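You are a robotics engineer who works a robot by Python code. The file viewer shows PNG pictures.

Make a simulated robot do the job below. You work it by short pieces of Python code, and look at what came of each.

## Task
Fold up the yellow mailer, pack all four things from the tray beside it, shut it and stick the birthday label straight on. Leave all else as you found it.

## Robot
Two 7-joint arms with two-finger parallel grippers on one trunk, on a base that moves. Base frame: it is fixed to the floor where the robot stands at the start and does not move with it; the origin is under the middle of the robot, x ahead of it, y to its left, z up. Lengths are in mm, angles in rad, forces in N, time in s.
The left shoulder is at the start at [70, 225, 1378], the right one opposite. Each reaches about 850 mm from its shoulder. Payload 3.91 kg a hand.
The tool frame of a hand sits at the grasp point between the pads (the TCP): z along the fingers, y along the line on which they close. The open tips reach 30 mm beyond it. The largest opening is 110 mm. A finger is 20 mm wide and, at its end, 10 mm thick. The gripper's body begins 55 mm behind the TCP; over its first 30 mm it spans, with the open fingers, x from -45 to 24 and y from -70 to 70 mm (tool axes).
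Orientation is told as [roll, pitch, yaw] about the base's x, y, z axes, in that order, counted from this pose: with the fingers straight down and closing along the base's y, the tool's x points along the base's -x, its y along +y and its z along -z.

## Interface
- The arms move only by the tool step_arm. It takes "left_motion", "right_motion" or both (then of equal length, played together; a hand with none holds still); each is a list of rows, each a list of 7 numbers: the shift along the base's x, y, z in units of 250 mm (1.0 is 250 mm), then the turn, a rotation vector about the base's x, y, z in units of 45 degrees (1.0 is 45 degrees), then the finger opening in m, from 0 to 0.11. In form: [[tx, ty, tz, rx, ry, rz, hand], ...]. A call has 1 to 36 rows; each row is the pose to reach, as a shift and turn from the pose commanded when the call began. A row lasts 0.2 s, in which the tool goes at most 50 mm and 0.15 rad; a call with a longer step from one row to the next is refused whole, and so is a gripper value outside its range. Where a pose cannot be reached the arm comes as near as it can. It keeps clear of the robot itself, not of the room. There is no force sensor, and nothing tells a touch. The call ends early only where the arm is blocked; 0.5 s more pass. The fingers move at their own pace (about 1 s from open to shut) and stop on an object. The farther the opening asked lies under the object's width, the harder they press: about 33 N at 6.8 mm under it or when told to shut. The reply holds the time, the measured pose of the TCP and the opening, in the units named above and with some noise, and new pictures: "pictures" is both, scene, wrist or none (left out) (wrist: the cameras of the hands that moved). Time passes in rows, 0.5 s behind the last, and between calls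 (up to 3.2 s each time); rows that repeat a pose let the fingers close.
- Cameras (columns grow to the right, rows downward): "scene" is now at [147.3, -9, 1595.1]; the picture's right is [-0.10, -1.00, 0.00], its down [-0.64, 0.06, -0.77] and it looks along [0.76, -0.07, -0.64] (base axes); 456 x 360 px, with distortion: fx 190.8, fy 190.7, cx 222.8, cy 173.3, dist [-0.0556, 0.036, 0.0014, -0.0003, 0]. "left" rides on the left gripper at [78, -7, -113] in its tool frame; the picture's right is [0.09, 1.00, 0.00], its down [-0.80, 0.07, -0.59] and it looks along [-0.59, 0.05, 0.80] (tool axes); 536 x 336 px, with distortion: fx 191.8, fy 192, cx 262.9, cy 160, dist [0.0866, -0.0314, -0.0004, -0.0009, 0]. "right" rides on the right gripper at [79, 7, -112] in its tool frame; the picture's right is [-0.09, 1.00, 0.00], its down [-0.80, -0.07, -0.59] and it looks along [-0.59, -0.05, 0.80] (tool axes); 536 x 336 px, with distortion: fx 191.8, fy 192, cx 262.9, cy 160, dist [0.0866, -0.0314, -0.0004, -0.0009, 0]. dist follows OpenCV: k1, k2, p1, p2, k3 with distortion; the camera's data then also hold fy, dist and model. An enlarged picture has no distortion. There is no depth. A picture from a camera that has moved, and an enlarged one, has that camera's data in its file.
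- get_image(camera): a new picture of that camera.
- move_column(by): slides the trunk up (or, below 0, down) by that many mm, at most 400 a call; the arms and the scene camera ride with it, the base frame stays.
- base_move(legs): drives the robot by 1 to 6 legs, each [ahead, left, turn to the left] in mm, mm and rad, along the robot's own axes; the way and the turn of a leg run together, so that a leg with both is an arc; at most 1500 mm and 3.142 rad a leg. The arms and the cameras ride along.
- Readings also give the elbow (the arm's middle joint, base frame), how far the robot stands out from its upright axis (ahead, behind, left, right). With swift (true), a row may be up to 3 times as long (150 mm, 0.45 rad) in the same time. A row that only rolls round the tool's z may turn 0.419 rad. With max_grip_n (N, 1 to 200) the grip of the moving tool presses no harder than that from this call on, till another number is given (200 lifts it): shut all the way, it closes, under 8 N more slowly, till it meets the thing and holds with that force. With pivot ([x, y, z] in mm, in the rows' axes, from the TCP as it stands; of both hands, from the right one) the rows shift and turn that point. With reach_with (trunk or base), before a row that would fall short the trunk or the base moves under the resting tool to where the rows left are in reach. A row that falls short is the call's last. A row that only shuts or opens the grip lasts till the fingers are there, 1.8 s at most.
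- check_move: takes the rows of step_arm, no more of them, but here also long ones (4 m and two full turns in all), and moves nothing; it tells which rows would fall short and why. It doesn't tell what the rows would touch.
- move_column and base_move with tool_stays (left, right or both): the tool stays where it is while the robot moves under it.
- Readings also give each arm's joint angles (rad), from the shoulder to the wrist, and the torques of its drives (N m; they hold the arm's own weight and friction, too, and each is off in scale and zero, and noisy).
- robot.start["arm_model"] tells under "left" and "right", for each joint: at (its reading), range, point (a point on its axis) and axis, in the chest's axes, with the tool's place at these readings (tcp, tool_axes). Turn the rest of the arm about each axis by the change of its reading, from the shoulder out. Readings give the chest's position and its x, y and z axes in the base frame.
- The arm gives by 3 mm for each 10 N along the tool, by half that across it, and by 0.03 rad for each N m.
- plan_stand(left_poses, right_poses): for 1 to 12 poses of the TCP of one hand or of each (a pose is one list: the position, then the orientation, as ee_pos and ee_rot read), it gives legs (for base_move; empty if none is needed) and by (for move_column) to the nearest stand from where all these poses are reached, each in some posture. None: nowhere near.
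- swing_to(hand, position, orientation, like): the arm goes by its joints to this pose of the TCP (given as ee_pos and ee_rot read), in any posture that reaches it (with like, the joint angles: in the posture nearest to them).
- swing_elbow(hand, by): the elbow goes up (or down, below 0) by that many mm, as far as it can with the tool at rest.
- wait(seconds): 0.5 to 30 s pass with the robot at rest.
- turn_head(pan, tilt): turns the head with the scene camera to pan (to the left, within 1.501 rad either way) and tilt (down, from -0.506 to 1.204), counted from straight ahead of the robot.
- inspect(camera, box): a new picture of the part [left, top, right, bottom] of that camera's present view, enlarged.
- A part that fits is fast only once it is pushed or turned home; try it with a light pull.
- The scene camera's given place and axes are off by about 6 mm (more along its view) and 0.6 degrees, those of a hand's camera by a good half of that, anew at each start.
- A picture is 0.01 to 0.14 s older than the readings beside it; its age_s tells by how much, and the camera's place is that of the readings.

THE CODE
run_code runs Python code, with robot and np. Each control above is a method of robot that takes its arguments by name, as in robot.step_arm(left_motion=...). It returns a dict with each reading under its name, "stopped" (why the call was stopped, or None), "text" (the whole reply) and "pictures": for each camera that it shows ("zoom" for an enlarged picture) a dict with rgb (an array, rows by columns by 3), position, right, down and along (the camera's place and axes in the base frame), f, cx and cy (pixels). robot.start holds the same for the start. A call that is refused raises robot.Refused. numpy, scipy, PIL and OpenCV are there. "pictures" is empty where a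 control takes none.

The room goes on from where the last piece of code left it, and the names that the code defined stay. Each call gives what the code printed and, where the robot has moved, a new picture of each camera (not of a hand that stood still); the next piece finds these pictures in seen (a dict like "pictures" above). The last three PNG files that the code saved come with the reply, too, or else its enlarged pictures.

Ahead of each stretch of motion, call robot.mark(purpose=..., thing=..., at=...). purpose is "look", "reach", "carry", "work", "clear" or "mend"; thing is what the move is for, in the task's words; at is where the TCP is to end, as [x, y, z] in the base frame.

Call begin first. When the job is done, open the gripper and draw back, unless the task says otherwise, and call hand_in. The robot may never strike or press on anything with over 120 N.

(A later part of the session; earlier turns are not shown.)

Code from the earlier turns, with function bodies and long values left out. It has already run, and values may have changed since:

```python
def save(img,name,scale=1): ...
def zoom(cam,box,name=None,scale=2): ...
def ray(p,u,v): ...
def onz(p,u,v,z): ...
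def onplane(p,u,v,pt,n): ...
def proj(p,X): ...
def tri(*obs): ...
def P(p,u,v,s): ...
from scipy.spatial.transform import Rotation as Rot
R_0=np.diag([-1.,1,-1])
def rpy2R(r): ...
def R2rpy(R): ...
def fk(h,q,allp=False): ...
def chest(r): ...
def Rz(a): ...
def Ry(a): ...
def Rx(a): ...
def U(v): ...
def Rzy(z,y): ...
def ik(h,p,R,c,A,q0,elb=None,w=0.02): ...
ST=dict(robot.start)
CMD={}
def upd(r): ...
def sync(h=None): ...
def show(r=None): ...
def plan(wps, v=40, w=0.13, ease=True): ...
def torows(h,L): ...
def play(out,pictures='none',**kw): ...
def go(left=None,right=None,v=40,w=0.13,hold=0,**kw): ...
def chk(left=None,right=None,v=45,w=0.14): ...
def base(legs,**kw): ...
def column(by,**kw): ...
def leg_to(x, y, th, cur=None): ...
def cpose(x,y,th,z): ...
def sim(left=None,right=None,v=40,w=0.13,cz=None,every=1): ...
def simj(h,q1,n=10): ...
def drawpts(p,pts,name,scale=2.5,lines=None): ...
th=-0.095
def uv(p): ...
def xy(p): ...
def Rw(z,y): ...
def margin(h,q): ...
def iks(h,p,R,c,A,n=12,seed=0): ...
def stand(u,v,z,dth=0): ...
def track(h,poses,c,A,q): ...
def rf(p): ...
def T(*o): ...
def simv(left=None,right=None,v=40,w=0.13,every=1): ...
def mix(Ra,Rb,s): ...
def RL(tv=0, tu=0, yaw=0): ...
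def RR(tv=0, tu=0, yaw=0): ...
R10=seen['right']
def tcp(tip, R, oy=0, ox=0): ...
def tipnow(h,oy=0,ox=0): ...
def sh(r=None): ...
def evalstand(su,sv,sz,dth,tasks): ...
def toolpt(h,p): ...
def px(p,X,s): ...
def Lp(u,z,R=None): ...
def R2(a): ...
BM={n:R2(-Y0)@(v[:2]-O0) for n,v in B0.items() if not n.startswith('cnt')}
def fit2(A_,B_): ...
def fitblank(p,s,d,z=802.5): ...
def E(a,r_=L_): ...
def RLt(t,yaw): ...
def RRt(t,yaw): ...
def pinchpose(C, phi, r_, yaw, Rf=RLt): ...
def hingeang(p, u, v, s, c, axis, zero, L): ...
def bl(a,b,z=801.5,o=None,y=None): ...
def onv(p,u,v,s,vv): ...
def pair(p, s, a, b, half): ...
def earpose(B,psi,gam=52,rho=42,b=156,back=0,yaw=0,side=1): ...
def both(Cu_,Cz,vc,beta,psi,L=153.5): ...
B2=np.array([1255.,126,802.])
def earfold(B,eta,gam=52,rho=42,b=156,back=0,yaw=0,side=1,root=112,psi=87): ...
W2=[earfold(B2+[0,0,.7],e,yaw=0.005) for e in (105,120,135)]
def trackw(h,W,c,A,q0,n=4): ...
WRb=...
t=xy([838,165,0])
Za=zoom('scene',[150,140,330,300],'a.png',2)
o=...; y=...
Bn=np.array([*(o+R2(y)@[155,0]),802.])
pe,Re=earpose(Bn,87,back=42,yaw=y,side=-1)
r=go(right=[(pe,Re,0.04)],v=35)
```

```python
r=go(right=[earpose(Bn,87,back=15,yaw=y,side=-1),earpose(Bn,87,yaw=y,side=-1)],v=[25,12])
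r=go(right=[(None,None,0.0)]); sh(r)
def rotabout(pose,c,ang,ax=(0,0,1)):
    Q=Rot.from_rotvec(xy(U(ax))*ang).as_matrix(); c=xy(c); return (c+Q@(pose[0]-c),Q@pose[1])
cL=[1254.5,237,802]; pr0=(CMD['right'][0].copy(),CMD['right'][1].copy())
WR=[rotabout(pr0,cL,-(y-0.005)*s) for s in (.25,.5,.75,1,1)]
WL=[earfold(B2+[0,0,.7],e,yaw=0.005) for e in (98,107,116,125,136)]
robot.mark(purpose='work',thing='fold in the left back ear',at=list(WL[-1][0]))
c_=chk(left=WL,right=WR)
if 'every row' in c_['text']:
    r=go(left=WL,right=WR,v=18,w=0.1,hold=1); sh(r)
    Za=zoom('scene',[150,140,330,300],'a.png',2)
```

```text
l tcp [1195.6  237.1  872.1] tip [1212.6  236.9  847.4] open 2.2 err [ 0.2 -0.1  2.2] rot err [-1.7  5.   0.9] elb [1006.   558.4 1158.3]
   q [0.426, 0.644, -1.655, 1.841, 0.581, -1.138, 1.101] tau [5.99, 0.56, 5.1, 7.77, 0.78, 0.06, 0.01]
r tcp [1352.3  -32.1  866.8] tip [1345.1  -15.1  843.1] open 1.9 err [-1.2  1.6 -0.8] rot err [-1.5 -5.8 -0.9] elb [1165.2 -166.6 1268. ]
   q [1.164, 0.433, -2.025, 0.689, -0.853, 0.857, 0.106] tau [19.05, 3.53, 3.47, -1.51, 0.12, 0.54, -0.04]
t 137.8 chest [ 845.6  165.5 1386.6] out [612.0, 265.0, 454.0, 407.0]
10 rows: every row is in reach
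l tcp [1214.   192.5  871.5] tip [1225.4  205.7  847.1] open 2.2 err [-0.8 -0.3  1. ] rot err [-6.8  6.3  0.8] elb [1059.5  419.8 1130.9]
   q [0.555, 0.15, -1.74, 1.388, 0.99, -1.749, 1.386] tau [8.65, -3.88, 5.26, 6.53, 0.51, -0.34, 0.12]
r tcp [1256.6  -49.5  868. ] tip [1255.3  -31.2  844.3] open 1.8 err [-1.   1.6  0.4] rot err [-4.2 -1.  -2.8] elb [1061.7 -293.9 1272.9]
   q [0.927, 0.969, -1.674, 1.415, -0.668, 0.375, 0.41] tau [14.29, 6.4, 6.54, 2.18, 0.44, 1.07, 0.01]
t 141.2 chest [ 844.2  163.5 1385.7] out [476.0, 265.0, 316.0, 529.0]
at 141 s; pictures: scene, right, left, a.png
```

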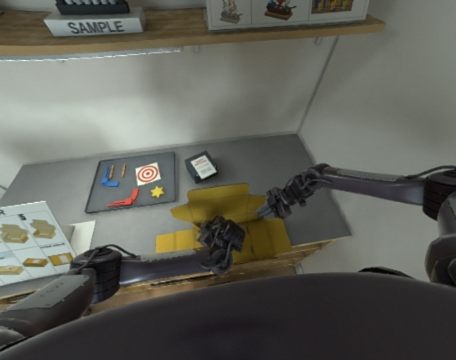

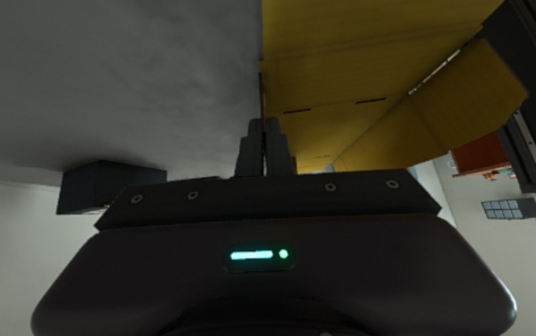

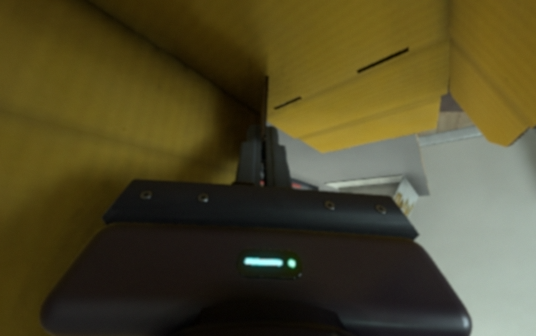

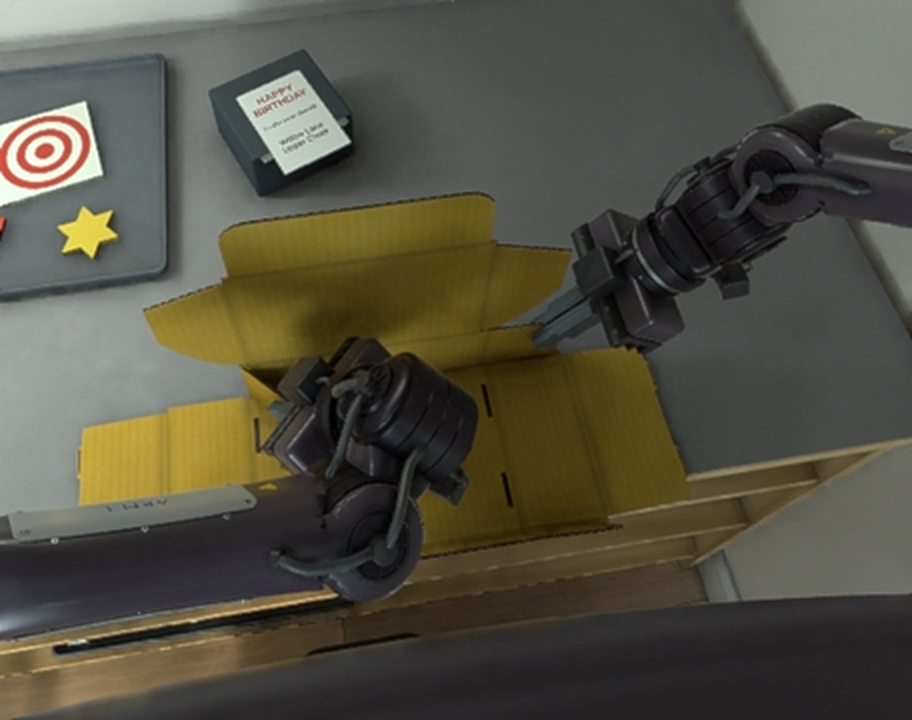

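```python
def fearpose(C,phi,eta,side=1,gam=90,rho=42,b=148,back=0,yaw=0,root=112):
    ph=np.radians(phi); g=np.radians(gam); Y=Rz(yaw)
    ea=Y@np.array([-np.cos(ph),0,np.sin(ph)]); ev=Y@np.array([0,side,0.]); z=-(np.cos(g)*ev+np.sin(g)*ea)
    R=Rw(z,side*(Y@np.array([np.sin(ph),0,np.cos(ph)])))
    p=tcp(np.array(C)+rho*ea+b*ev-back*z,R)
    return rotabout((p,R),np.array(C)+root*ev,-side*np.radians(eta),ea)
C2=np.array([1100.,124.5,802.])
robot.mark(purpose='clear',thing='left back ear',at=list(earfold(B2,95,back=45)[0]))
r=go(left=[earfold(B2+[0,0,.7],e,yaw=0.005) for e in (122,108,94)],w=0.14)
r=go(left=[(None,None,0.045)],pictures='wrist'); L17=r['pictures']['left']
robot.mark(purpose='reach',thing='left front ear',at=list(fearpose(C2,81,0)[0]))
pa,Ra=earfold(B2,90,back=50); pb,Rb=fearpose(C2,81,0,back=45,yaw=0.005)
W=[(pa,Ra),(tcp([1140,255,905],mix(Ra,Rb,.5)),mix(Ra,Rb,.5)),(pb,Rb,0.04)]
simv(left=W,every=3); c_=chk(left=W)
if 'every row' in c_['text']:
    r=go(left=W,v=30); sh(r)
    Za=zoom('scene',[130,160,310,300],'a.png',2.5); Zb=zoom('left',[130,0,400,190],'b.png',2)
```

```text
l 0 [1181.5  235.7  891.6] [0.47, 0.63, -1.73, 1.89, 0.73, -1.22, 1.03] 0.0 0.000 elb [1015.5  552.8 1159. ] w [1072.6  231.3 1047.3]
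l 3 [1156.4  243.7  917.8] [0.46, 0.76, -1.7, 2.07, 0.55, -1.22, 0.91] 0.0 0.000 elb [1004.5  585.  1179.8] w [1056.4  252.1 1079.1]
l 6 [1139.8  252.1  926.7] [0.28, 0.85, -1.39, 2.16, 0.07, -1.2, 0.82] 0.0 0.000 elb [ 965.7  605.7 1185.2] w [1056.6  268.4 1096.7]
l 9 [1122.   259.9  930.5] [0.07, 0.83, -1.04, 2.19, -0.46, -1.22, 0.76] 0.0 0.000 elb [ 927.8  600.8 1172.5] w [1057.5  277.3 1108.4]
l 12 [1101.5  266.1  924. ] [-0.06, 0.7, -0.81, 2.17, -0.91, -1.26, 0.67] 0.0 0.000 elb [ 902.9  575.3 1149.2] w [1055.5  277.9 1108. ]
l 15 [1081.   272.4  917.6] [-0.21, 0.47, -0.58, 2.11, -1.36, -1.41, 0.5] 0.0 0.000 elb [ 863.3  518.7 1118. ] w [1051.2  272.3 1105.2]
14 rows: every row is in reach
l tcp [1078.6  274.8  918.9] tip [1083.3  274.7  889.3] open 39.7 err [-2.4  2.3  1.3] rot err [-2.   1.1 -5.2] elb [ 860.4  528.6 1125.2]
   q [-0.234, 0.508, -0.583, 2.14, -1.307, -1.395, 0.464] tau [2.77, 0.82, 3.55, 8.83, 0.29, -0.34, 0.03]
r tcp [1256.8  -50.3  868.8] tip [1255.5  -31.9  845.1] open 1.8 err [-0.7  0.9  1.2] rot err [-4.1  1.4 -3. ] elb [1062.7 -289.5 1274.7]
   q [0.951, 0.963, -1.71, 1.408, -0.653, 0.393, 0.424] tau [14.02, 5.21, 5.36, 1.69, 0.47, 1.03, -0.14]
t 147.2 chest [ 841.7  165.  1386.8] out [477.0, 265.0, 436.0, 529.0]
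at 147 s; pictures: scene, left, a.png, b.png
```

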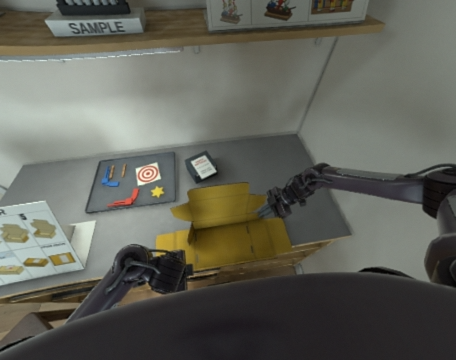

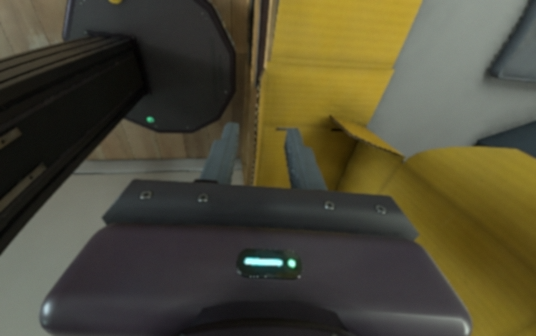

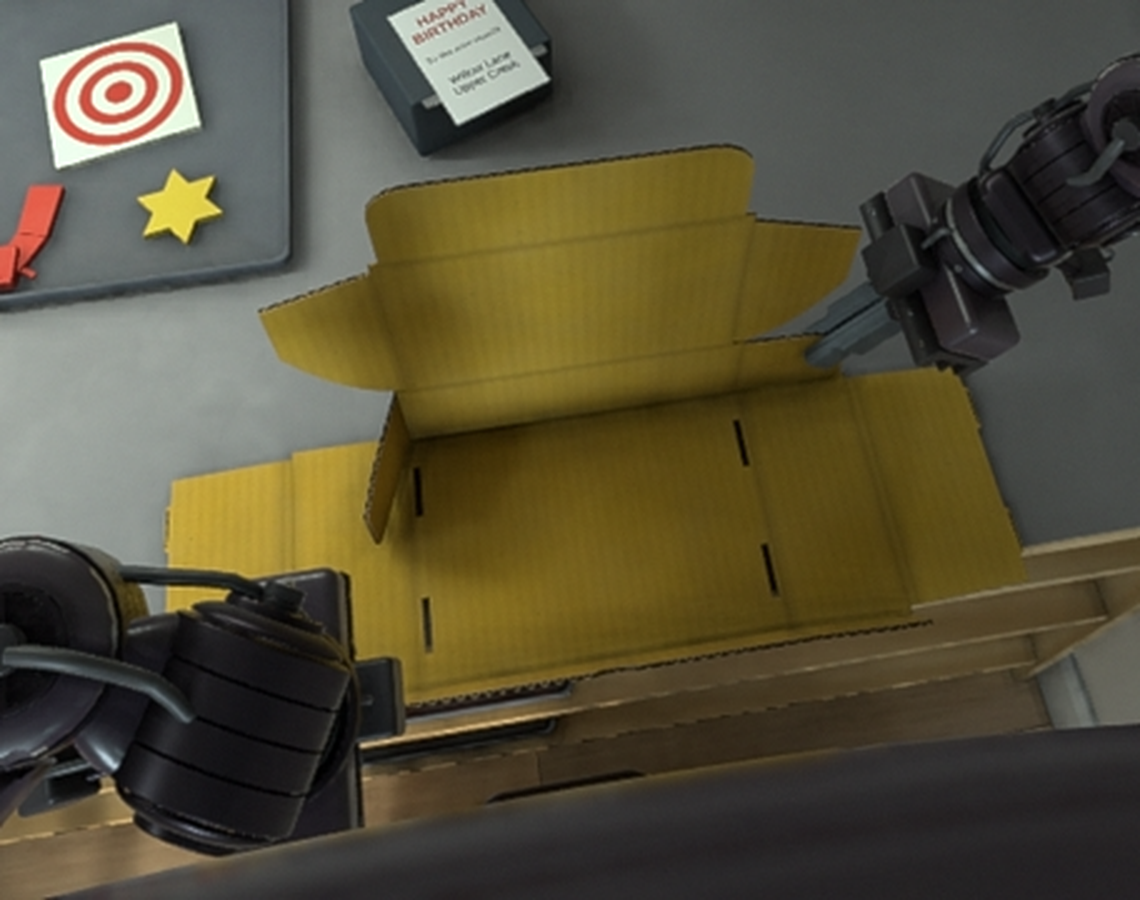

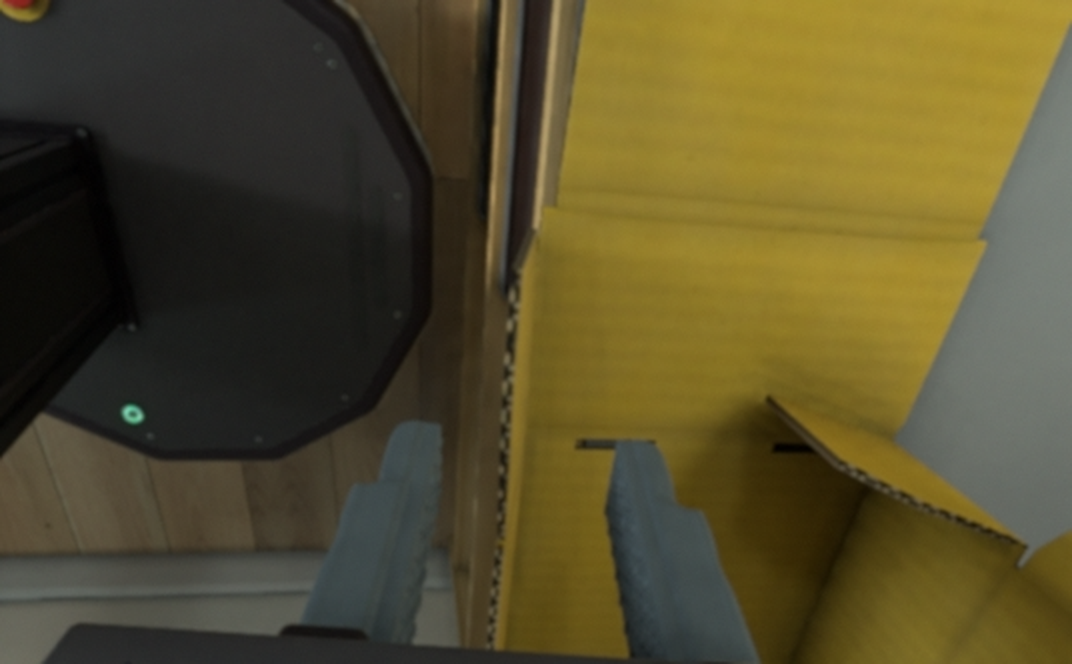

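```python
o,y=fitblank(Za,2.5,dict(slotBRf=(737,421),slotBRn=(746,465),slotFRf=(765,544),slotFRn=(775,595),slotFLn=(428,651),slotFLf=(425,598),slotBLf=(417,468),slotBLn=(420,515),inBL=(172,481),inFR=(1025,582)))
c1=uv(onz(*P(Zb,543,207,2),802.5)); print(c1,uv(onz(*P(Zb,985,242,2),802.5)),hingeang(Zb,503,480,2,c1,[0,1,0],[-1,0,0],66))
C2=np.array([c1[0]-0.5,o[1],802.]); PH=77
W=[fearpose(C2,PH,0,back=20),fearpose(C2,PH,0)]+[fearpose(C2,PH,e) for e in (20,45,70,90,112,138)]
simv(left=W,every=3); c_=chk(left=W)
```

```text
origin [1098.   123.4] yaw 0.002 res [0.6 1.1 0.9 0.5 0.4 1.  1.  0.6 1.  1.6]
[1099.4  309.4  802.5] [1253.6  307.6  802.5] [(-94.2, array([1104.2,  174.8,  736.7])), (75.6, array([1082.9,  252.3,  866.4]))]
l 0 [1078.2  271.4  891.6] [0.12, 0.79, -1.13, 2.1, -0.72, -1.26, 0.38] 0.0 0.000 elb [ 937.2  590.6 1165.4] w [1035.5  271.4 1076.8]
l 3 [1090.7  269.9  874. ] [0.25, 0.77, -1.25, 2.03, -0.72, -1.2, 0.21] 0.0 0.000 elb [ 964.3  587.2 1168.1] w [1048.   270.  1059.1]
l 6 [1101.1  265.   876.4] [0.34, 0.74, -1.29, 2.0, -0.85, -1.17, 0.03] 0.0 0.000 elb [ 985.7  579.2 1168.1] w [1058.4  265.1 1061.5]
l 9 [1109.5  257.6  878.4] [0.43, 0.7, -1.35, 1.97, -0.96, -1.15, -0.16] 0.0 0.000 elb [1008.2  569.2 1169.4] w [1066.9  257.6 1063.5]
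l 12 [1115.7  247.7  879.8] [0.53, 0.65, -1.43, 1.94, -1.04, -1.12, -0.36] 0.0 0.000 elb [1031.  557. 1172.] w [1073.   247.7 1064.9]
l 15 [1117.8  235.4  880.3] [0.62, 0.59, -1.51, 1.91, -1.1, -1.09, -0.58] 0.0 0.000 elb [1054.2  542.1 1176. ] w [1075.1  235.4 1065.4]
l 18 [1115.2  221.9  879.7] [0.71, 0.52, -1.62, 1.88, -1.13, -1.06, -0.84] 0.0 0.000 elb [1077.5  524.5 1182.1] w [1072.6  221.9 1064.8]
l 21 [1108.4  211.9  878.1] [0.78, 0.46, -1.71, 1.87, -1.15, -1.03, -1.07] 0.0 0.000 elb [1095.6  508.8 1188.8] w [1065.8  211.9 1063.2]
l 22 [1106.2  208.6  877.6] [0.8, 0.44, -1.74, 1.86, -1.15, -1.02, -1.15] 0.0 0.000 elb [1101.5  503.  1191.3] w [1063.5  208.6 1062.7]
23 rows: every row is in reach
at 147 s; pictures: scene
```

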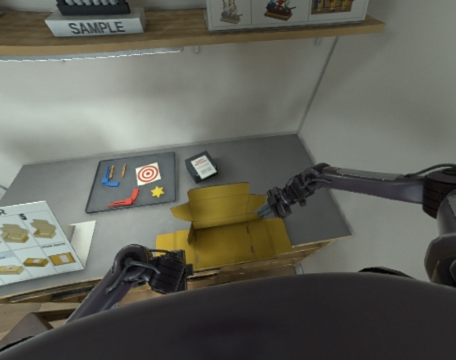

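```python
PH=76.5
r=go(left=[fearpose(C2,PH,0,back=20),fearpose(C2,PH,0)],v=[25,14])
r=go(left=[(None,None,0.0)]); sh(r)
pr0=(CMD['right'][0].copy(),CMD['right'][1].copy())
axB=[np.cos(np.radians(87)),0,np.sin(np.radians(87))]; cR=np.array([1253.5,11.5,802])
WR=[rotabout((pr0[0]+[0,0,0.6],pr0[1]),cR,-np.radians(e),axB) for e in (15,30,45,60,75,90,105,120,138)]
robot.mark(purpose='work',thing='fold in the right back ear',at=list(WR[-1][0]))
simv(right=WR,every=4); c_=chk(right=WR)
```

```text
l tcp [1082.5  272.7  873.7] tip [1089.5  272.8  844.5] open 1.8 err [0.4 1.3 1.7] rot err [2.  0.6 0.8] elb [ 965.7  597.9 1174. ]
   q [0.255, 0.815, -1.335, 2.065, -0.564, -1.215, 0.363] tau [4.99, 2.47, 4.67, 8.79, 0.4, -0.26, 0.04]
r tcp [1256.9  -49.6  867.4] tip [1255.5  -31.2  843.7] open 1.8 err [-0.7  1.6 -0.2] rot err [-4.   3.  -1.7] elb [1063.7 -291.6 1275.9]
   q [0.951, 0.965, -1.71, 1.412, -0.653, 0.393, 0.424] tau [14.66, 5.1, 5.84, 1.16, 0.52, 0.99, -0.15]
t 149.5 chest [ 843.6  166.4 1385.7] out [477.0, 265.0, 499.0, 528.0]
r 0 [1252.2  -50.5  868. ] [0.91, 1.0, -1.68, 1.45, -0.6, 0.35, 0.49] 0.0 0.000 elb [1051.1 -297.9 1274.4] w [1250.5 -167.  1018.1]
r 4 [1231.2  -45.1  869.5] [0.75, 1.13, -1.62, 1.68, -0.35, 0.09, 0.78] 0.0 0.000 elb [1009.7 -320.1 1279.1] w [1190.4 -151.3 1021.7]
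r 8 [1213.1  -33.2  870.5] [0.62, 1.17, -1.61, 1.84, -0.11, -0.22, 1.0] 0.0 0.000 elb [ 988.5 -325.9 1275.7] w [1138.9 -116.3 1024.4]
r 12 [1200.9  -15.3  871.1] [0.51, 1.11, -1.61, 1.94, 0.11, -0.56, 1.16] 0.0 0.000 elb [ 983.7 -317.4 1254. ] w [1103.3  -65.3 1026.2]
r 16 [1195.1    5.5  871.4] [0.43, 0.96, -1.61, 1.95, 0.34, -0.91, 1.24] 0.0 0.000 elb [ 988.3 -292.2 1215.4] w [1086.8   -5.3 1027.1]
r 20 [1196.4   27.1  871.4] [0.45, 0.75, -1.67, 1.87, 0.63, -1.23, 1.29] 0.0 0.000 elb [1009.5 -248.  1176.1] w [1091.3   56.8 1026.9]
r 24 [1206.5   47.4  870.8] [0.51, 0.54, -1.69, 1.71, 0.77, -1.54, 1.44] 0.0 0.000 elb [1037.8 -193.2 1150.7] w [1119.6  115.7 1025.4]
r 26 [1214.6   57.7  870.4] [0.51, 0.42, -1.64, 1.6, 0.81, -1.68, 1.52] 0.0 0.000 elb [1045.9 -162.1 1139.7] w [1144.   144.2 1024.1]
19 rows: every row is in reach
at 150 s; pictures: scene, left
```

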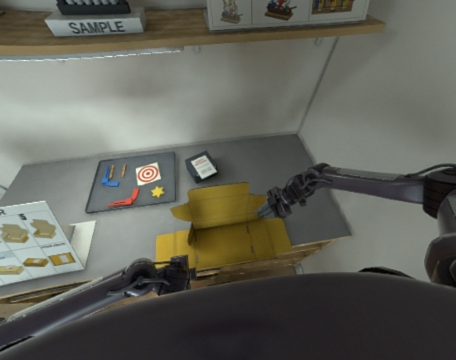

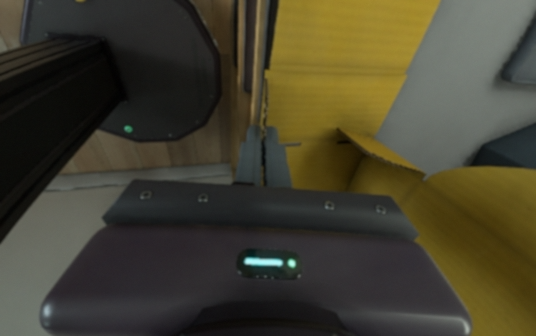

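```python
r=go(right=WR,w=0.135,hold=1,pictures='scene'); sh(r); save(r['pictures']['scene']['rgb'],'c.png',2)
r=go(right=[rotabout((pr0[0]+[0,0,0.6],pr0[1]),cR,-np.radians(e),axB) for e in (123,108,94)],w=0.14)
robot.mark(purpose='clear',thing='right back ear',at=list(earfold(B2,90,back=50,side=-1)[0]))
r=go(right=[(None,None,0.045)])
pa=CMD['right'][0]-CMD['right'][1][:,2]*48; Ra=CMD['right'][1]; pb,Rb=fearpose(C2,PH,0,side=-1,back=42)
W=[(pa,Ra),(tcp([1140,0,900],mix(Ra,Rb,.5)),mix(Ra,Rb,.5)),(pb,Rb,0.04)]
simv(right=W+[fearpose(C2,PH,e,side=-1) for e in (0,45,90,138)],every=3); c_=chk(right=W+[fearpose(C2,PH,e,side=-1) for e in (0,45,90,138)])
```

```text
l tcp [1084.3  272.   874.8] tip [1091.6  271.9  845.7] open 1.8 err [2.2 0.6 2.8] rot err [ -5.  -10.4   4.8] elb [ 966.3  598.  1176. ]
   q [0.271, 0.819, -1.356, 2.07, -0.532, -1.213, 0.358] tau [1.7, 4.69, 2.9, 6.77, -0.81, -1.19, 0.0]
r tcp [1208.4   63.2  872.7] tip [1219.    49.7  848.1] open 1.9 err [-6.3  5.5  2.3] rot err [ 8.9 21.3 -3.5] elb [1051.1 -156.5 1139.2]
   q [0.522, 0.407, -1.681, 1.602, 0.918, -1.712, 1.445] tau [12.93, 4.73, 5.28, 2.45, 1.08, 0.56, 0.07]
t 154.0 chest [ 842.7  167.  1386.2] out [405.0, 265.0, 501.0, 391.0]
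r 0 [1180.8   16.2  891.1] [0.39, 0.9, -1.62, 2.01, 0.59, -1.09, 1.14] 0.0 0.000 elb [ 985.6 -280.5 1197.4] w [1072.1   23.8 1046.8]
r 3 [1155.7   11.8  915.5] [0.43, 1.01, -1.67, 2.15, 0.51, -1.1, 1.0] 0.0 0.000 elb [ 982.2 -301.4 1223.5] w [1053.6   11.1 1075.7]
r 6 [1138.8    3.6  922.5] [0.45, 1.11, -1.61, 2.22, 0.15, -1.06, 0.94] 0.0 0.000 elb [ 975.  -319.  1249.8] w [1049.6   -5.4 1090. ]
r 9 [1119.6   -5.1  925.2] [0.49, 1.17, -1.57, 2.27, -0.18, -1.03, 0.86] 0.0 0.000 elb [ 973.6 -327.3 1266.3] w [1045.6  -16.8 1099.8]
r 12 [1095.9  -14.8  919. ] [0.53, 1.18, -1.58, 2.28, -0.4, -1.01, 0.71] 0.0 0.000 elb [ 976.5 -328.9 1271.7] w [1037.6  -23.5 1099.6]
r 15 [1072.3  -24.6  912.9] [0.57, 1.16, -1.61, 2.27, -0.61, -1.03, 0.56] 0.0 0.000 elb [ 983.2 -326.1 1269.2] w [1028.   -24.6 1097.6]
r 18 [1085.6  -23.1  872.9] [0.59, 1.09, -1.69, 2.13, -0.46, -0.98, 0.34] 0.0 0.000 elb [ 995.3 -314.7 1253.3] w [1041.3  -23.  1057.6]
r 21 [1096.2  -18.6  875.4] [0.67, 1.05, -1.73, 2.12, -0.55, -0.96, 0.1] 0.0 0.000 elb [1010.3 -309.3 1253.7] w [1051.9  -18.5 1060.2]
r 24 [1106.8  -14.1  878. ] [0.75, 1.02, -1.77, 2.1, -0.62, -0.95, -0.14] 0.0 0.000 elb [1026.  -303.1 1255.4] w [1062.5  -14.  1062.7]
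r 27 [1111.2   -3.2  879. ] [0.82, 0.96, -1.82, 2.09, -0.68, -0.94, -0.38] 0.0 0.000 elb [1044.3 -292.6 1254. ] w [1066.9   -3.  1063.8]
r 30 [1115.6    7.7  880.1] [0.89, 0.9, -1.88, 2.07, -0.73, -0.94, -0.61] 0.0 0.000 elb [1063.7 -280.3 1254.3] w [1071.3    7.9 1064.8]
r 33 [1113.8   19.   879.6] [0.96, 0.83, -1.96, 2.06, -0.77, -0.93, -0.86] 0.0 0.000 elb [1083.5 -265.9 1255.8] w [1069.4   19.2 1064.4]
r 36 [1108.8   30.5  878.4] [1.03, 0.74, -2.04, 2.05, -0.79, -0.93, -1.11] 0.0 0.000 elb [1104.1 -248.1 1258.3] w [1064.4   30.6 1063.2]
r 38 [1105.5   38.1  877.6] [1.07, 0.68, -2.09, 2.05, -0.81, -0.92, -1.26] 0.0 0.000 elb [1118.3 -234.  1260.9] w [1061.1   38.2 1062.4]
33 rows: every row is in reach
at 157 s; pictures: scene, right, c.png
```

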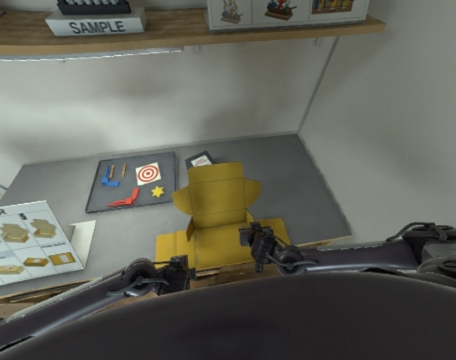

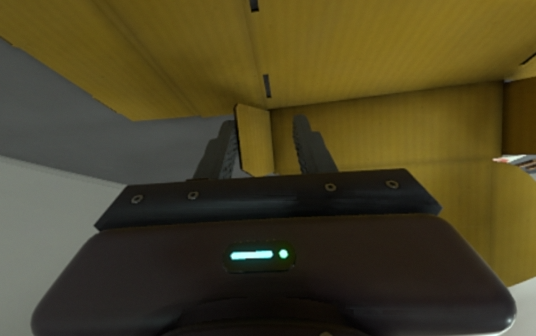

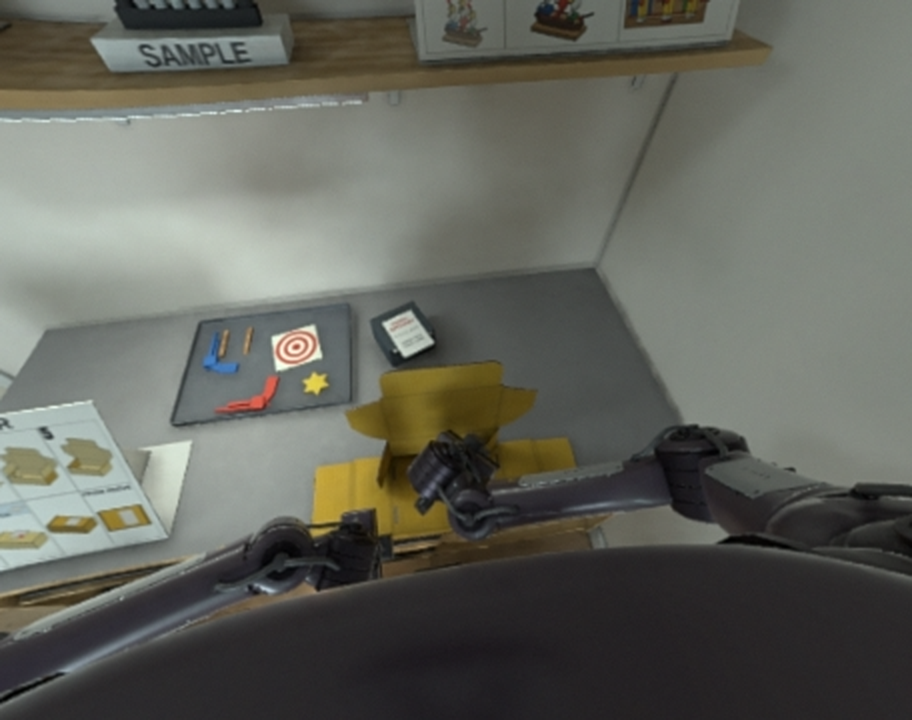

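```python
robot.mark(purpose='reach',thing='right front ear',at=list(fearpose(C2,PH,0,side=-1)[0]))
r=go(right=W,v=30); sh(r)
Za=zoom('scene',[130,150,310,290],'a.png',2.5); Zb=zoom('right',[100,0,400,190],'b.png',2)
```

```text
l tcp [1081.1  274.8  873.2] tip [1088.1  274.8  844. ] open 1.7 err [-1.   3.4  1.2] rot err [1.  0.6 1.8] elb [ 964.7  597.4 1175.9]
   q [0.251, 0.819, -1.328, 2.068, -0.569, -1.213, 0.365] tau [4.7, 2.21, 4.7, 8.33, 0.3, -0.21, 0.08]
r tcp [1072.1  -22.9  913.7] tip [1079.2  -23.   884.6] open 40.3 err [-0.2  1.7  0.8] rot err [-5.  -4.4  3.2] elb [ 985.6 -327.4 1273.3]
   q [0.567, 1.168, -1.635, 2.286, -0.562, -1.049, 0.527] tau [5.86, 5.84, 2.73, 5.79, 0.33, 0.01, -0.13]
t 160.8 chest [ 842.6  164.6 1384.8] out [285.0, 265.0, 500.0, 559.0]
at 161 s; pictures: scene, right, a.png, b.png
```

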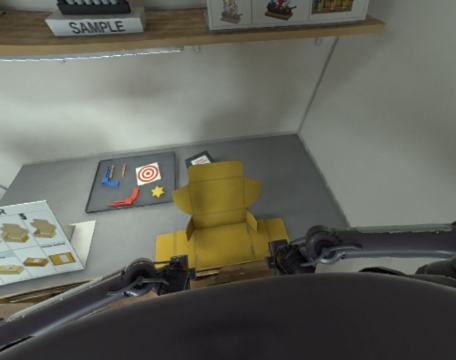

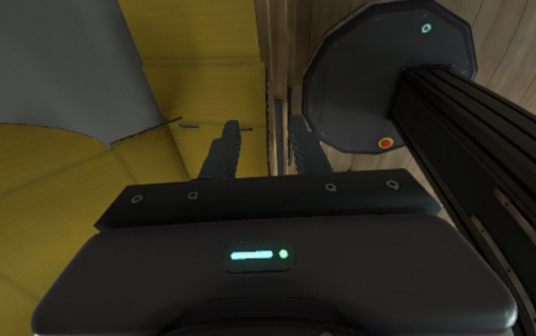

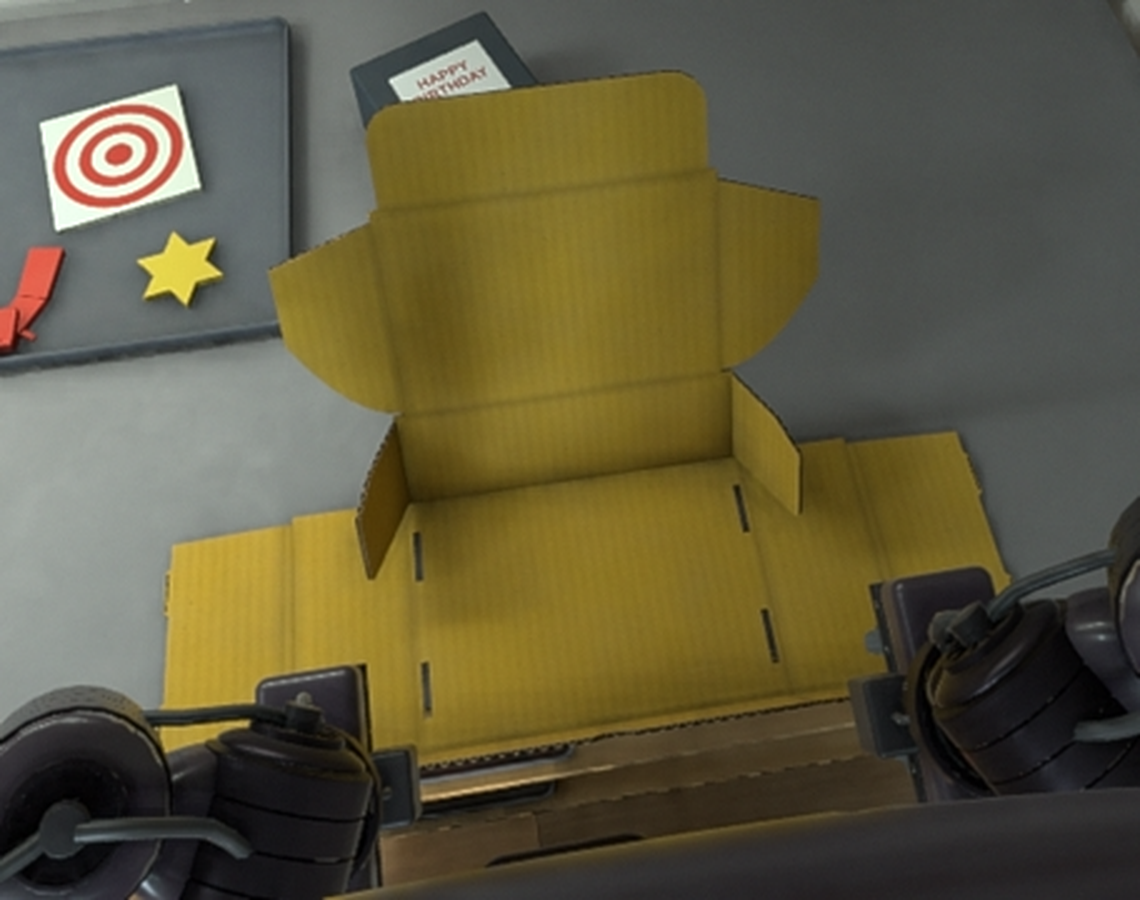

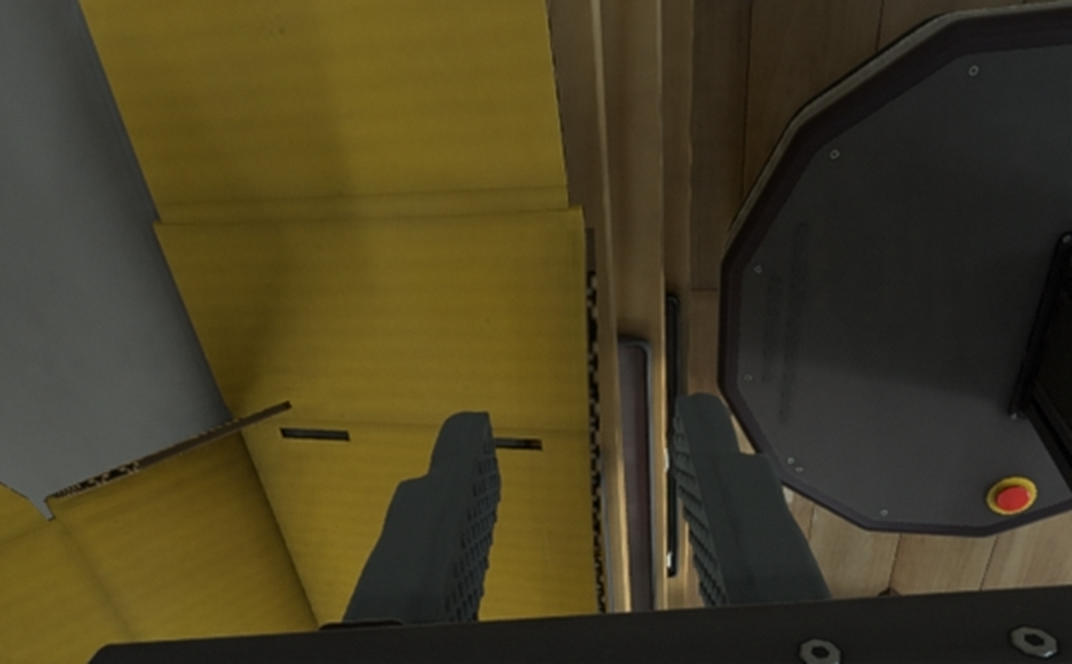

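```python
print('R: slot',uv(onz(*P(Zb,315,435,2),802.5)),uv(onz(*P(Zb,520,444,2),802.5)),'side corner',uv(onz(*P(Zb,582,207,2),802.5)),uv(onz(*P(Zb,153,225,2),802.5)))
o,y=fitblank(Za,2.5,dict(slotBRf=(737,485),slotBRn=(746,531),slotFRf=(765,609),slotFRn=(775,661),slotFLn=(428,715),slotFLf=(425,662),slotBLf=(417,533),slotBLn=(420,580),inBL=(173,546),inBR=(957,433)))
print('lid',pair(Za,2.5,(400,413),(722,371),104.5),pair(Za,2.5,(370,212),(716,170),103))
C2r=np.array([1097.5,125.,802])
r=go(right=[fearpose(C2r,PH,0,side=-1,back=20),fearpose(C2r,PH,0,side=-1)],v=[25,14])
r=go(right=[(None,None,0.0)]); sh(r)
```

```text
R: slot [1209.6   14.9  802.5] [1123.1   15.5  802.5] side corner [1092.8  -63.3  802.5] [1245.8  -64.   802.5]
origin [1096.7  123.6] yaw 0.003 res [0.5 0.8 0.2 1.5 0.6 0.5 0.7 0.7 0.1 1.3]
lid (array([1285.1,  126.1,  872. ]), array([ 0.1,  0.5, -0.1, -0.5])) (array([1356.3,  125.1,  999.3]), array([-0. , -0.3,  0. ,  0.3]))
l tcp [1081.1  274.9  873.2] tip [1088.1  274.9  844. ] open 1.7 err [-1.   3.5  1.2] rot err [1.  0.6 0.8] elb [ 964.7  597.4 1175.9]
   q [0.255, 0.819, -1.333, 2.068, -0.565, -1.211, 0.363] tau [4.66, 1.92, 5.06, 8.18, 0.29, -0.39, 0.11]
r tcp [1080.2  -21.2  873.8] tip [1087.3  -21.4  844.6] open 2.0 err [-0.5  1.8  1.8] rot err [-5.  -2.4 -2.8] elb [ 991.6 -316.9 1256.2]
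   q [0.553, 1.094, -1.691, 2.147, -0.394, -1.009, 0.401] tau [5.61, 6.5, 2.01, 5.25, 0.17, 0.18, -0.15]
t 162.8 chest [ 842.7  164.7 1384.8] out [285.0, 265.0, 501.0, 551.0]
at 163 s; pictures: scene, right
```

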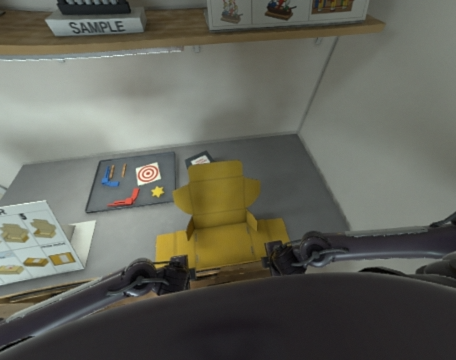

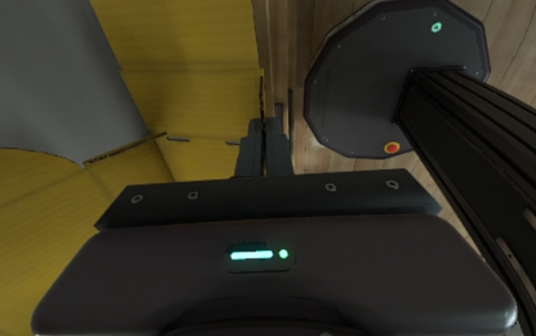

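```python
axF=[-np.cos(np.radians(PH)),0,np.sin(np.radians(PH))]
pl0=(CMD['left'][0]+xy([0,1.5,0]),CMD['left'][1].copy()); pr0=(CMD['right'][0].copy(),CMD['right'][1].copy())
fL=lambda e: rotabout(pl0,[1098.5,233.5,802],-np.radians(e),axF)
fR=lambda e: rotabout(pr0,[1098,13.5,802],np.radians(e),axF)
robot.mark(purpose='work',thing='fold in the front ears',at=list(fL(138)[0]))
eL=[15,30,45,60,75,90,105,120,130,138]; eR=[0,0,0,0,10,20,32,45,55,65]
c_=chk(left=[fL(e) for e in eL],right=[fR(e) for e in eR])
if 'every row' in c_['text']:
    r=go(left=[fL(e) for e in eL],right=[fR(e) for e in eR],w=0.135,hold=1); sh(r)
    eL=[124,110,96,85,85]; eR=[80,95,110,125,138]
    r=go(left=[fL(e) for e in eL],right=[fR(e) for e in eR],w=0.135,hold=1); sh(r)
```

```text
20 rows: every row is in reach
l tcp [1106.6  207.9  879.1] tip [1113.5  207.9  849.9] open 1.7 err [-0.5  3.9  1.1] rot err [ 0.5  3.8 -9.3] elb [1113.6  498.  1192.4]
   q [0.836, 0.426, -1.791, 1.881, -1.157, -1.023, -1.098] tau [9.12, -3.41, 8.08, 7.11, 1.03, -0.1, 0.14]
r tcp [1112.2   -2.5  881.3] tip [1119.1   -2.7  852.1] open 1.9 err [-1.  -0.1  1.5] rot err [-6.6  2.3  4.1] elb [1047.7 -290.1 1258.4]
   q [0.845, 0.951, -1.852, 2.098, -0.689, -0.955, -0.37] tau [8.19, 1.76, 3.91, 6.44, 0.93, 0.87, 0.08]
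t 167.5 chest [ 844.6  166.4 1386.8] out [348.0, 265.0, 396.0, 529.0]
l tcp [1119.7  237.4  882.6] tip [1126.6  237.2  853.4] open 1.7 err [-0.2  0.8  1.5] rot err [-7.5  6.   5.1] elb [1060.1  542.6 1178.8]
   q [0.632, 0.599, -1.536, 1.936, -1.096, -1.096, -0.468] tau [8.58, 1.9, 6.1, 6.31, -0.51, -0.92, 0.0]
r tcp [1104.6   44.1  878.2] tip [1111.4   44.   849. ] open 1.9 err [-0.7  3.8  0.3] rot err [-2.1  6.5 -3.5] elb [1128.1 -225.5 1258.6]
   q [1.08, 0.656, -2.103, 2.056, -0.841, -0.934, -1.203] tau [10.71, 2.78, 2.33, 3.44, -0.5, -0.4, -0.27]
t 169.9 chest [ 842.2  165.8 1385.3] out [359.0, 265.0, 440.0, 470.0]
at 170 s; pictures: scene, right, left
```

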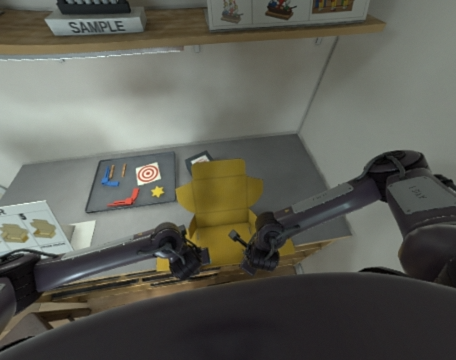

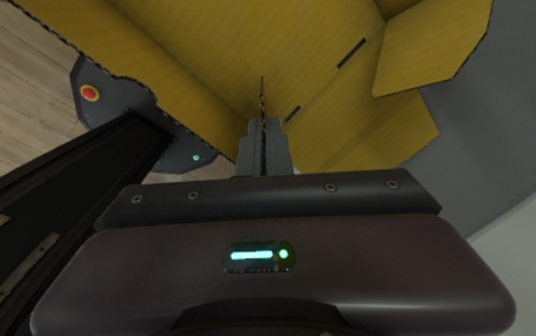

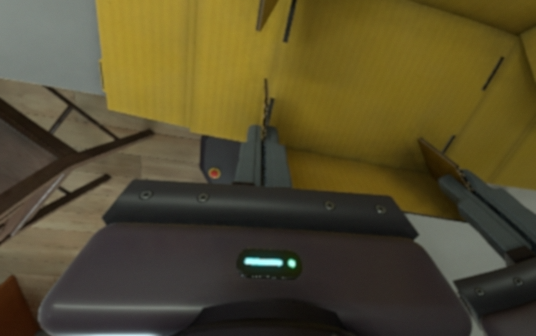

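```python
Zl=zoom('left',[90,0,330,150],'b.png',2.3)
print('R close:',[uv(onz(*P(Zb,*a,2),802.5))[:2] for a in [(582,207),(567,207),(565,186),(160,221),(155,205),(575,430),(315,428),(315,441),(520,438),(520,450)]])
print('R10:',[uv(onz(R10,*a,802.5))[:2] for a in [(234.6,4),(229.5,4),(231,14.5),(241.3,108.3),(225,112.5),(41,27.3),(47.5,36.5),(101,121)]])
```

```text
R close: [array([1092.8,  -63.3]), array([1097.4,  -63.5]), array([1097.4,  -69. ]), array([1242.3,  -65.2]), array([1241.7,  -70.2]), array([1101.4,    9.1]), array([1208.5,   11.8]), array([1210.5,   17.6]), array([1122.8,   13.1]), array([1123.5,   18.1])]
R10: [array([1202.5,   92.1]), array([1206.2,   91.8]), array([1206.3,   97.7]), array([1210.4,  170.1]), array([1227.6,  173. ]), array([1353.3,   94.4]), array([1352.6,  100.6]), array([1353.4,  172.7])]
at 170 s; pictures: b.png
```

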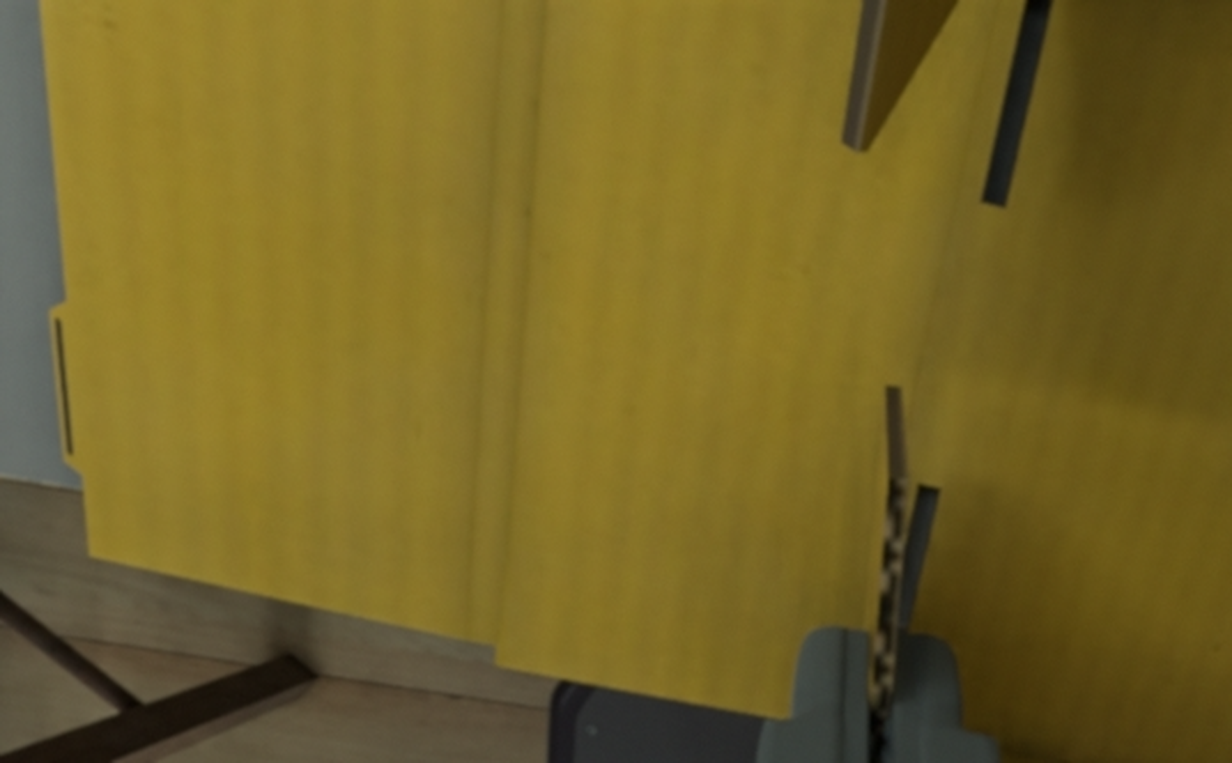

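```python
for n,a in dict(slotN_out=(919,486),slotN_in=(940,489),slotB_out=(982,202),slotB_in=(1006,207),crease=(935,290),sp1=(520,380),sp2=(483,380),edge=(67,302),tab=(50,312),tab2=(64,463),corner=(90,556),outc=(496,664),inc=(496,646),cnt=(40,484)).items():
    print(n,uv(onz(*P(Zl,*a,2.3),802.5 if n!='cnt' else 800)))
```

```text
slotN_out [1152.1  227.6  802.5]
slotN_in [1152.2  223.4  802.5]
slotB_out [1201.1  225.6  802.5]
slotB_in [1201.1  221.2  802.5]
crease [1186.   231.1  802.5]
sp1 [1158.   303.8  802.5]
sp2 [1156.8  310.5  802.5]
edge [1157.2  381.9  802.5]
tab [1155.   384.9  802.5]
tab2 [1129.2  385.9  802.5]
corner [1112.4  383.3  802.5]
outc [1103.2  306.6  802.5]
inc [1107.   306.7  802.5]
cnt [1124.   392.3  800. ]
at 170 s; pictures: none, as the robot has not moved
```

```python
sft=xy([-12,0,0])
robot.mark(purpose='clear',thing='front ears',at=list(fL(85)[0]+sft+[0,0,40]))
eR=[122,106,90]
r=go(left=[(fL(85)[0]+sft*(i+1)/3,fL(85)[1]) for i in range(3)],right=[(fR(e)[0]+sft*(i+1)/3,fR(e)[1]) for i,e in enumerate(eR)],w=0.14)
r=go(left=[(None,None,0.06)],right=[(None,None,0.06)])
def RF(side,pitch,roll=0,yaw=0): return Rz(th+yaw)@Rx(-side*np.radians(roll))@Ry(-np.radians(pitch))@Rz(np.pi)@R_0
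OB=np.array([1085.,123.5]); YB=0.0
def sp(side,a,s,z,pitch,roll,op=60,oy=None):
    # inner fingertip centre at a (along the crease), s (outward from the side crease), z (above the board)
    R=RF(side,pitch,roll,YB); q=bl(a,side*(112+s),801+z)
    return (tcp(q,R,side*(op/2+5) if oy is None else oy),R,op/1000)
def hold(side,z,a=85,b=52,op=60): R=RF(side,15,0,YB); return (tcp(bl(a,side*b,z),R),R,op/1000)
WL=[(CMD['left'][0]-CMD['left'][1][:,2]*42,),sp(1,0,85,85,30,0),sp(1,-12,128,25,45,0),sp(1,-12,128,-13,45,0)]
WR=[(CMD['right'][0]-CMD['right'][1][:,2]*42,),hold(-1,890,a=70),hold(-1,830),hold(-1,812)]
simv(left=WL,right=WR,every=3); c_=chk(left=WL,right=WR)
```

```text
l 0 [1103.   236.6  901.5] [0.6, 0.58, -1.48, 1.99, -1.28, -1.13, -0.32] 0.0 0.000 elb [1052.7  540.1 1171.3] w [1058.7  236.6 1086.3]
l 3 [1084.  296.  917.] [1.06, 0.73, -2.12, 2.22, -0.8, -1.18, -0.36] 0.0 0.000 elb [1103.4  579.  1262.5] w [1013.7  295.5 1093.5]
l 6 [1063.9  369.8  890.4] [0.78, 0.88, -2.54, 2.1, 1.25, -0.98, -2.1] 0.0 0.000 elb [1031.5  615.6 1231.8] w [ 955.   369.9 1046.1]
l 9 [1051.8  398.5  809.2] [0.47, 0.76, -2.41, 1.66, 1.35, -0.78, -2.0] 0.0 0.000 elb [ 992.5  589.2 1177.7] w [917.5 398.6 943.6]
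r 0 [1099.8   13.   901.1] [0.92, 0.89, -1.89, 2.15, -0.84, -0.97, -0.6] 0.0 0.000 elb [1066.9 -279.7 1258.8] w [1055.4   13.2 1085.8]
r 3 [1121.    42.3  920.2] [0.94, 0.76, -1.78, 2.13, -1.1, -0.96, -0.37] 0.0 0.000 elb [1092.1 -250.9 1246.7] w [1074.2   42.4 1104.4]
r 6 [1152.2   71.5  899. ] [0.94, 0.64, -1.77, 1.97, -1.06, -0.93, -0.41] 0.0 0.000 elb [1110.5 -220.1 1233.9] w [1103.    71.6 1082.5]
r 9 [1162.2   71.5  841. ] [0.92, 0.59, -1.89, 1.79, -0.77, -0.88, -0.62] 0.0 0.000 elb [1111.2 -208.4 1223.2] w [1113.    71.6 1024.5]
7 rows: every row is in reach
at 173 s; pictures: scene, right, left
```

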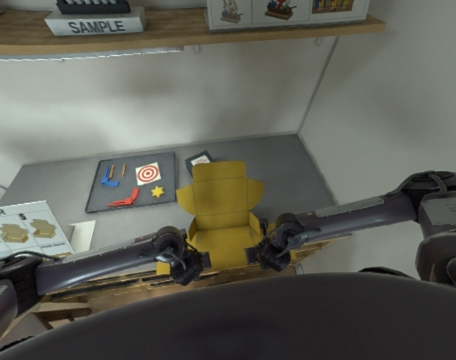

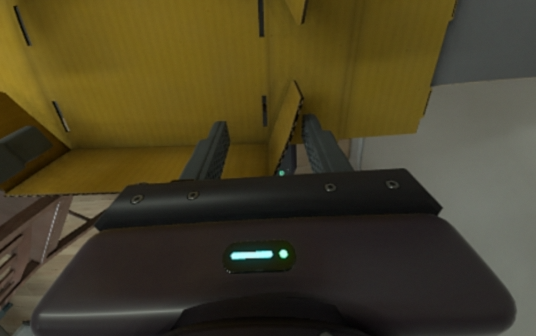

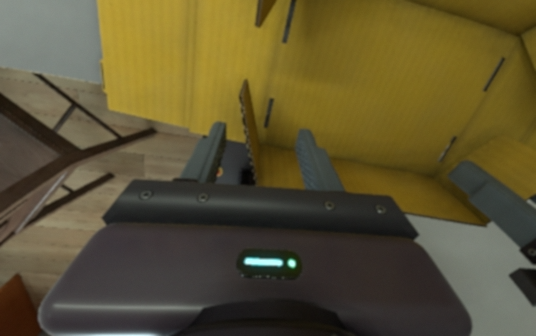

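```python
def Pc(sig,io,rho=45):
    sg,i_=np.radians(sig),np.radians(io); mu=(sg+i_)/2
    return 73*np.array([np.cos(sg),np.sin(sg)])+6.5*np.array([np.cos(mu),np.sin(mu)])+rho*np.array([np.cos(i_),np.sin(i_)]), np.array([np.sin(i_),-np.cos(i_)])
def flap(side,sig,io,a,drop,pitch,roll,off=7,rho=45,op=60):
    p,n=Pc(sig,io,rho); q=p+n*off-[0,drop]; return sp(side,a,q[0],q[1],pitch,roll,op)
def lift(side): return [sp(side,18,126,-13,35,0),flap(side,14,25,20,20,35,0,3),flap(side,30,54,20,22,35,0,6),flap(side,45,80,22,16,33,5),flap(side,60,105,40,4,27,12),flap(side,75,126,58,0,20,18,5),flap(side,87,146,70,0,15,20,5)]
WL=[(CMD['left'][0]-CMD['left'][1][:,2]*42,),sp(1,5,85,80,25,0),sp(1,-12,126,25,35,0),sp(1,-12,126,-13,35,0)]
simv(left=WL+lift(1)+[flap(1,90,165,70,0,15,20,4),flap(1,90,182,70,0,15,20,3),sp(1,70,-12,30,15,0,14)],every=2); c_=chk(left=WL+lift(1)+[flap(1,90,182,70,0,15,20,3),sp(1,70,-12,30,15,0,14)])
```

```text
l 0 [1103.   236.6  901.5] [0.6, 0.58, -1.48, 1.99, -1.28, -1.13, -0.32] 0.0 0.000 elb [1052.7  540.1 1171.3] w [1058.7  236.6 1086.3]
l 2 [1092.9  266.3  918.5] [0.78, 0.68, -1.69, 2.13, -1.21, -1.12, -0.23] 0.0 0.000 elb [1075.   564.4 1209.6] w [1039.4  266.  1100.8]
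l 4 [1082.5  325.8  911.6] [1.25, 0.76, -2.41, 2.25, -0.43, -1.13, -0.58] 0.0 0.000 elb [1112.6  590.1 1301.3] w [1011.   325.5 1087.7]
l 6 [1066.6  376.   879.4] [0.89, 0.95, -2.54, 2.12, 0.89, -1.0, -1.83] 0.0 0.000 elb [1034.9  629.7 1258.1] w [ 971.6  376.1 1044. ]
l 8 [1055.8  396.5  812.6] [0.68, 0.83, -2.49, 1.82, 1.03, -0.88, -1.8] 0.0 0.000 elb [1022.9  606.  1212.5] w [946.8 396.6 968.2]
l 10 [1087.8  389.5  841.7] [0.78, 0.91, -2.45, 1.94, 0.92, -0.91, -1.81] 0.0 0.000 elb [1029.   620.2 1236.7] w [978.8 389.6 997.4]
l 12 [1087.8  369.9  877.3] [0.82, 0.91, -2.47, 2.06, 1.03, -0.98, -1.95] 0.0 0.000 elb [1033.6  620.5 1241.2] w [ 978.9  369.9 1033. ]
l 14 [1090.7  341.9  907.5] [0.87, 0.96, -2.43, 2.19, 0.92, -0.98, -1.89] 0.0 0.000 elb [1032.3  630.  1256.2] w [ 987.2  355.9 1066.3]
l 16 [1111.4  307.8  930.8] [0.94, 1.08, -2.19, 2.27, 0.25, -0.94, -1.43] 0.0 0.000 elb [1021.7  648.4 1284.5] w [1025.2  343.  1096.4]
l 18 [1132.7  272.8  933.2] [0.99, 1.01, -1.99, 2.22, -0.26, -0.8, -0.98] 0.0 0.000 elb [1044.   636.7 1283.8] w [1067.8  328.  1103.1]
l 20 [1147.2  231.9  909.9] [0.99, 0.83, -1.92, 2.07, -0.43, -0.7, -0.81] 0.0 0.000 elb [1078.9  601.1 1260.8] w [1098.1  294.7 1082.4]
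l 22 [1147.2  230.9  883.5] [0.95, 0.72, -1.91, 1.97, -0.55, -0.79, -0.74] 0.0 0.000 elb [1092.9  575.4 1242.2] w [1098.1  273.2 1062.1]
l 24 [1147.2  235.5  860. ] [0.88, 0.53, -1.81, 1.82, -0.93, -0.95, -0.51] 0.0 0.000 elb [1107.2  526.8 1210.9] w [1098.1  235.6 1043.5]
20 rows: every row is in reach
at 173 s; pictures: scene
```

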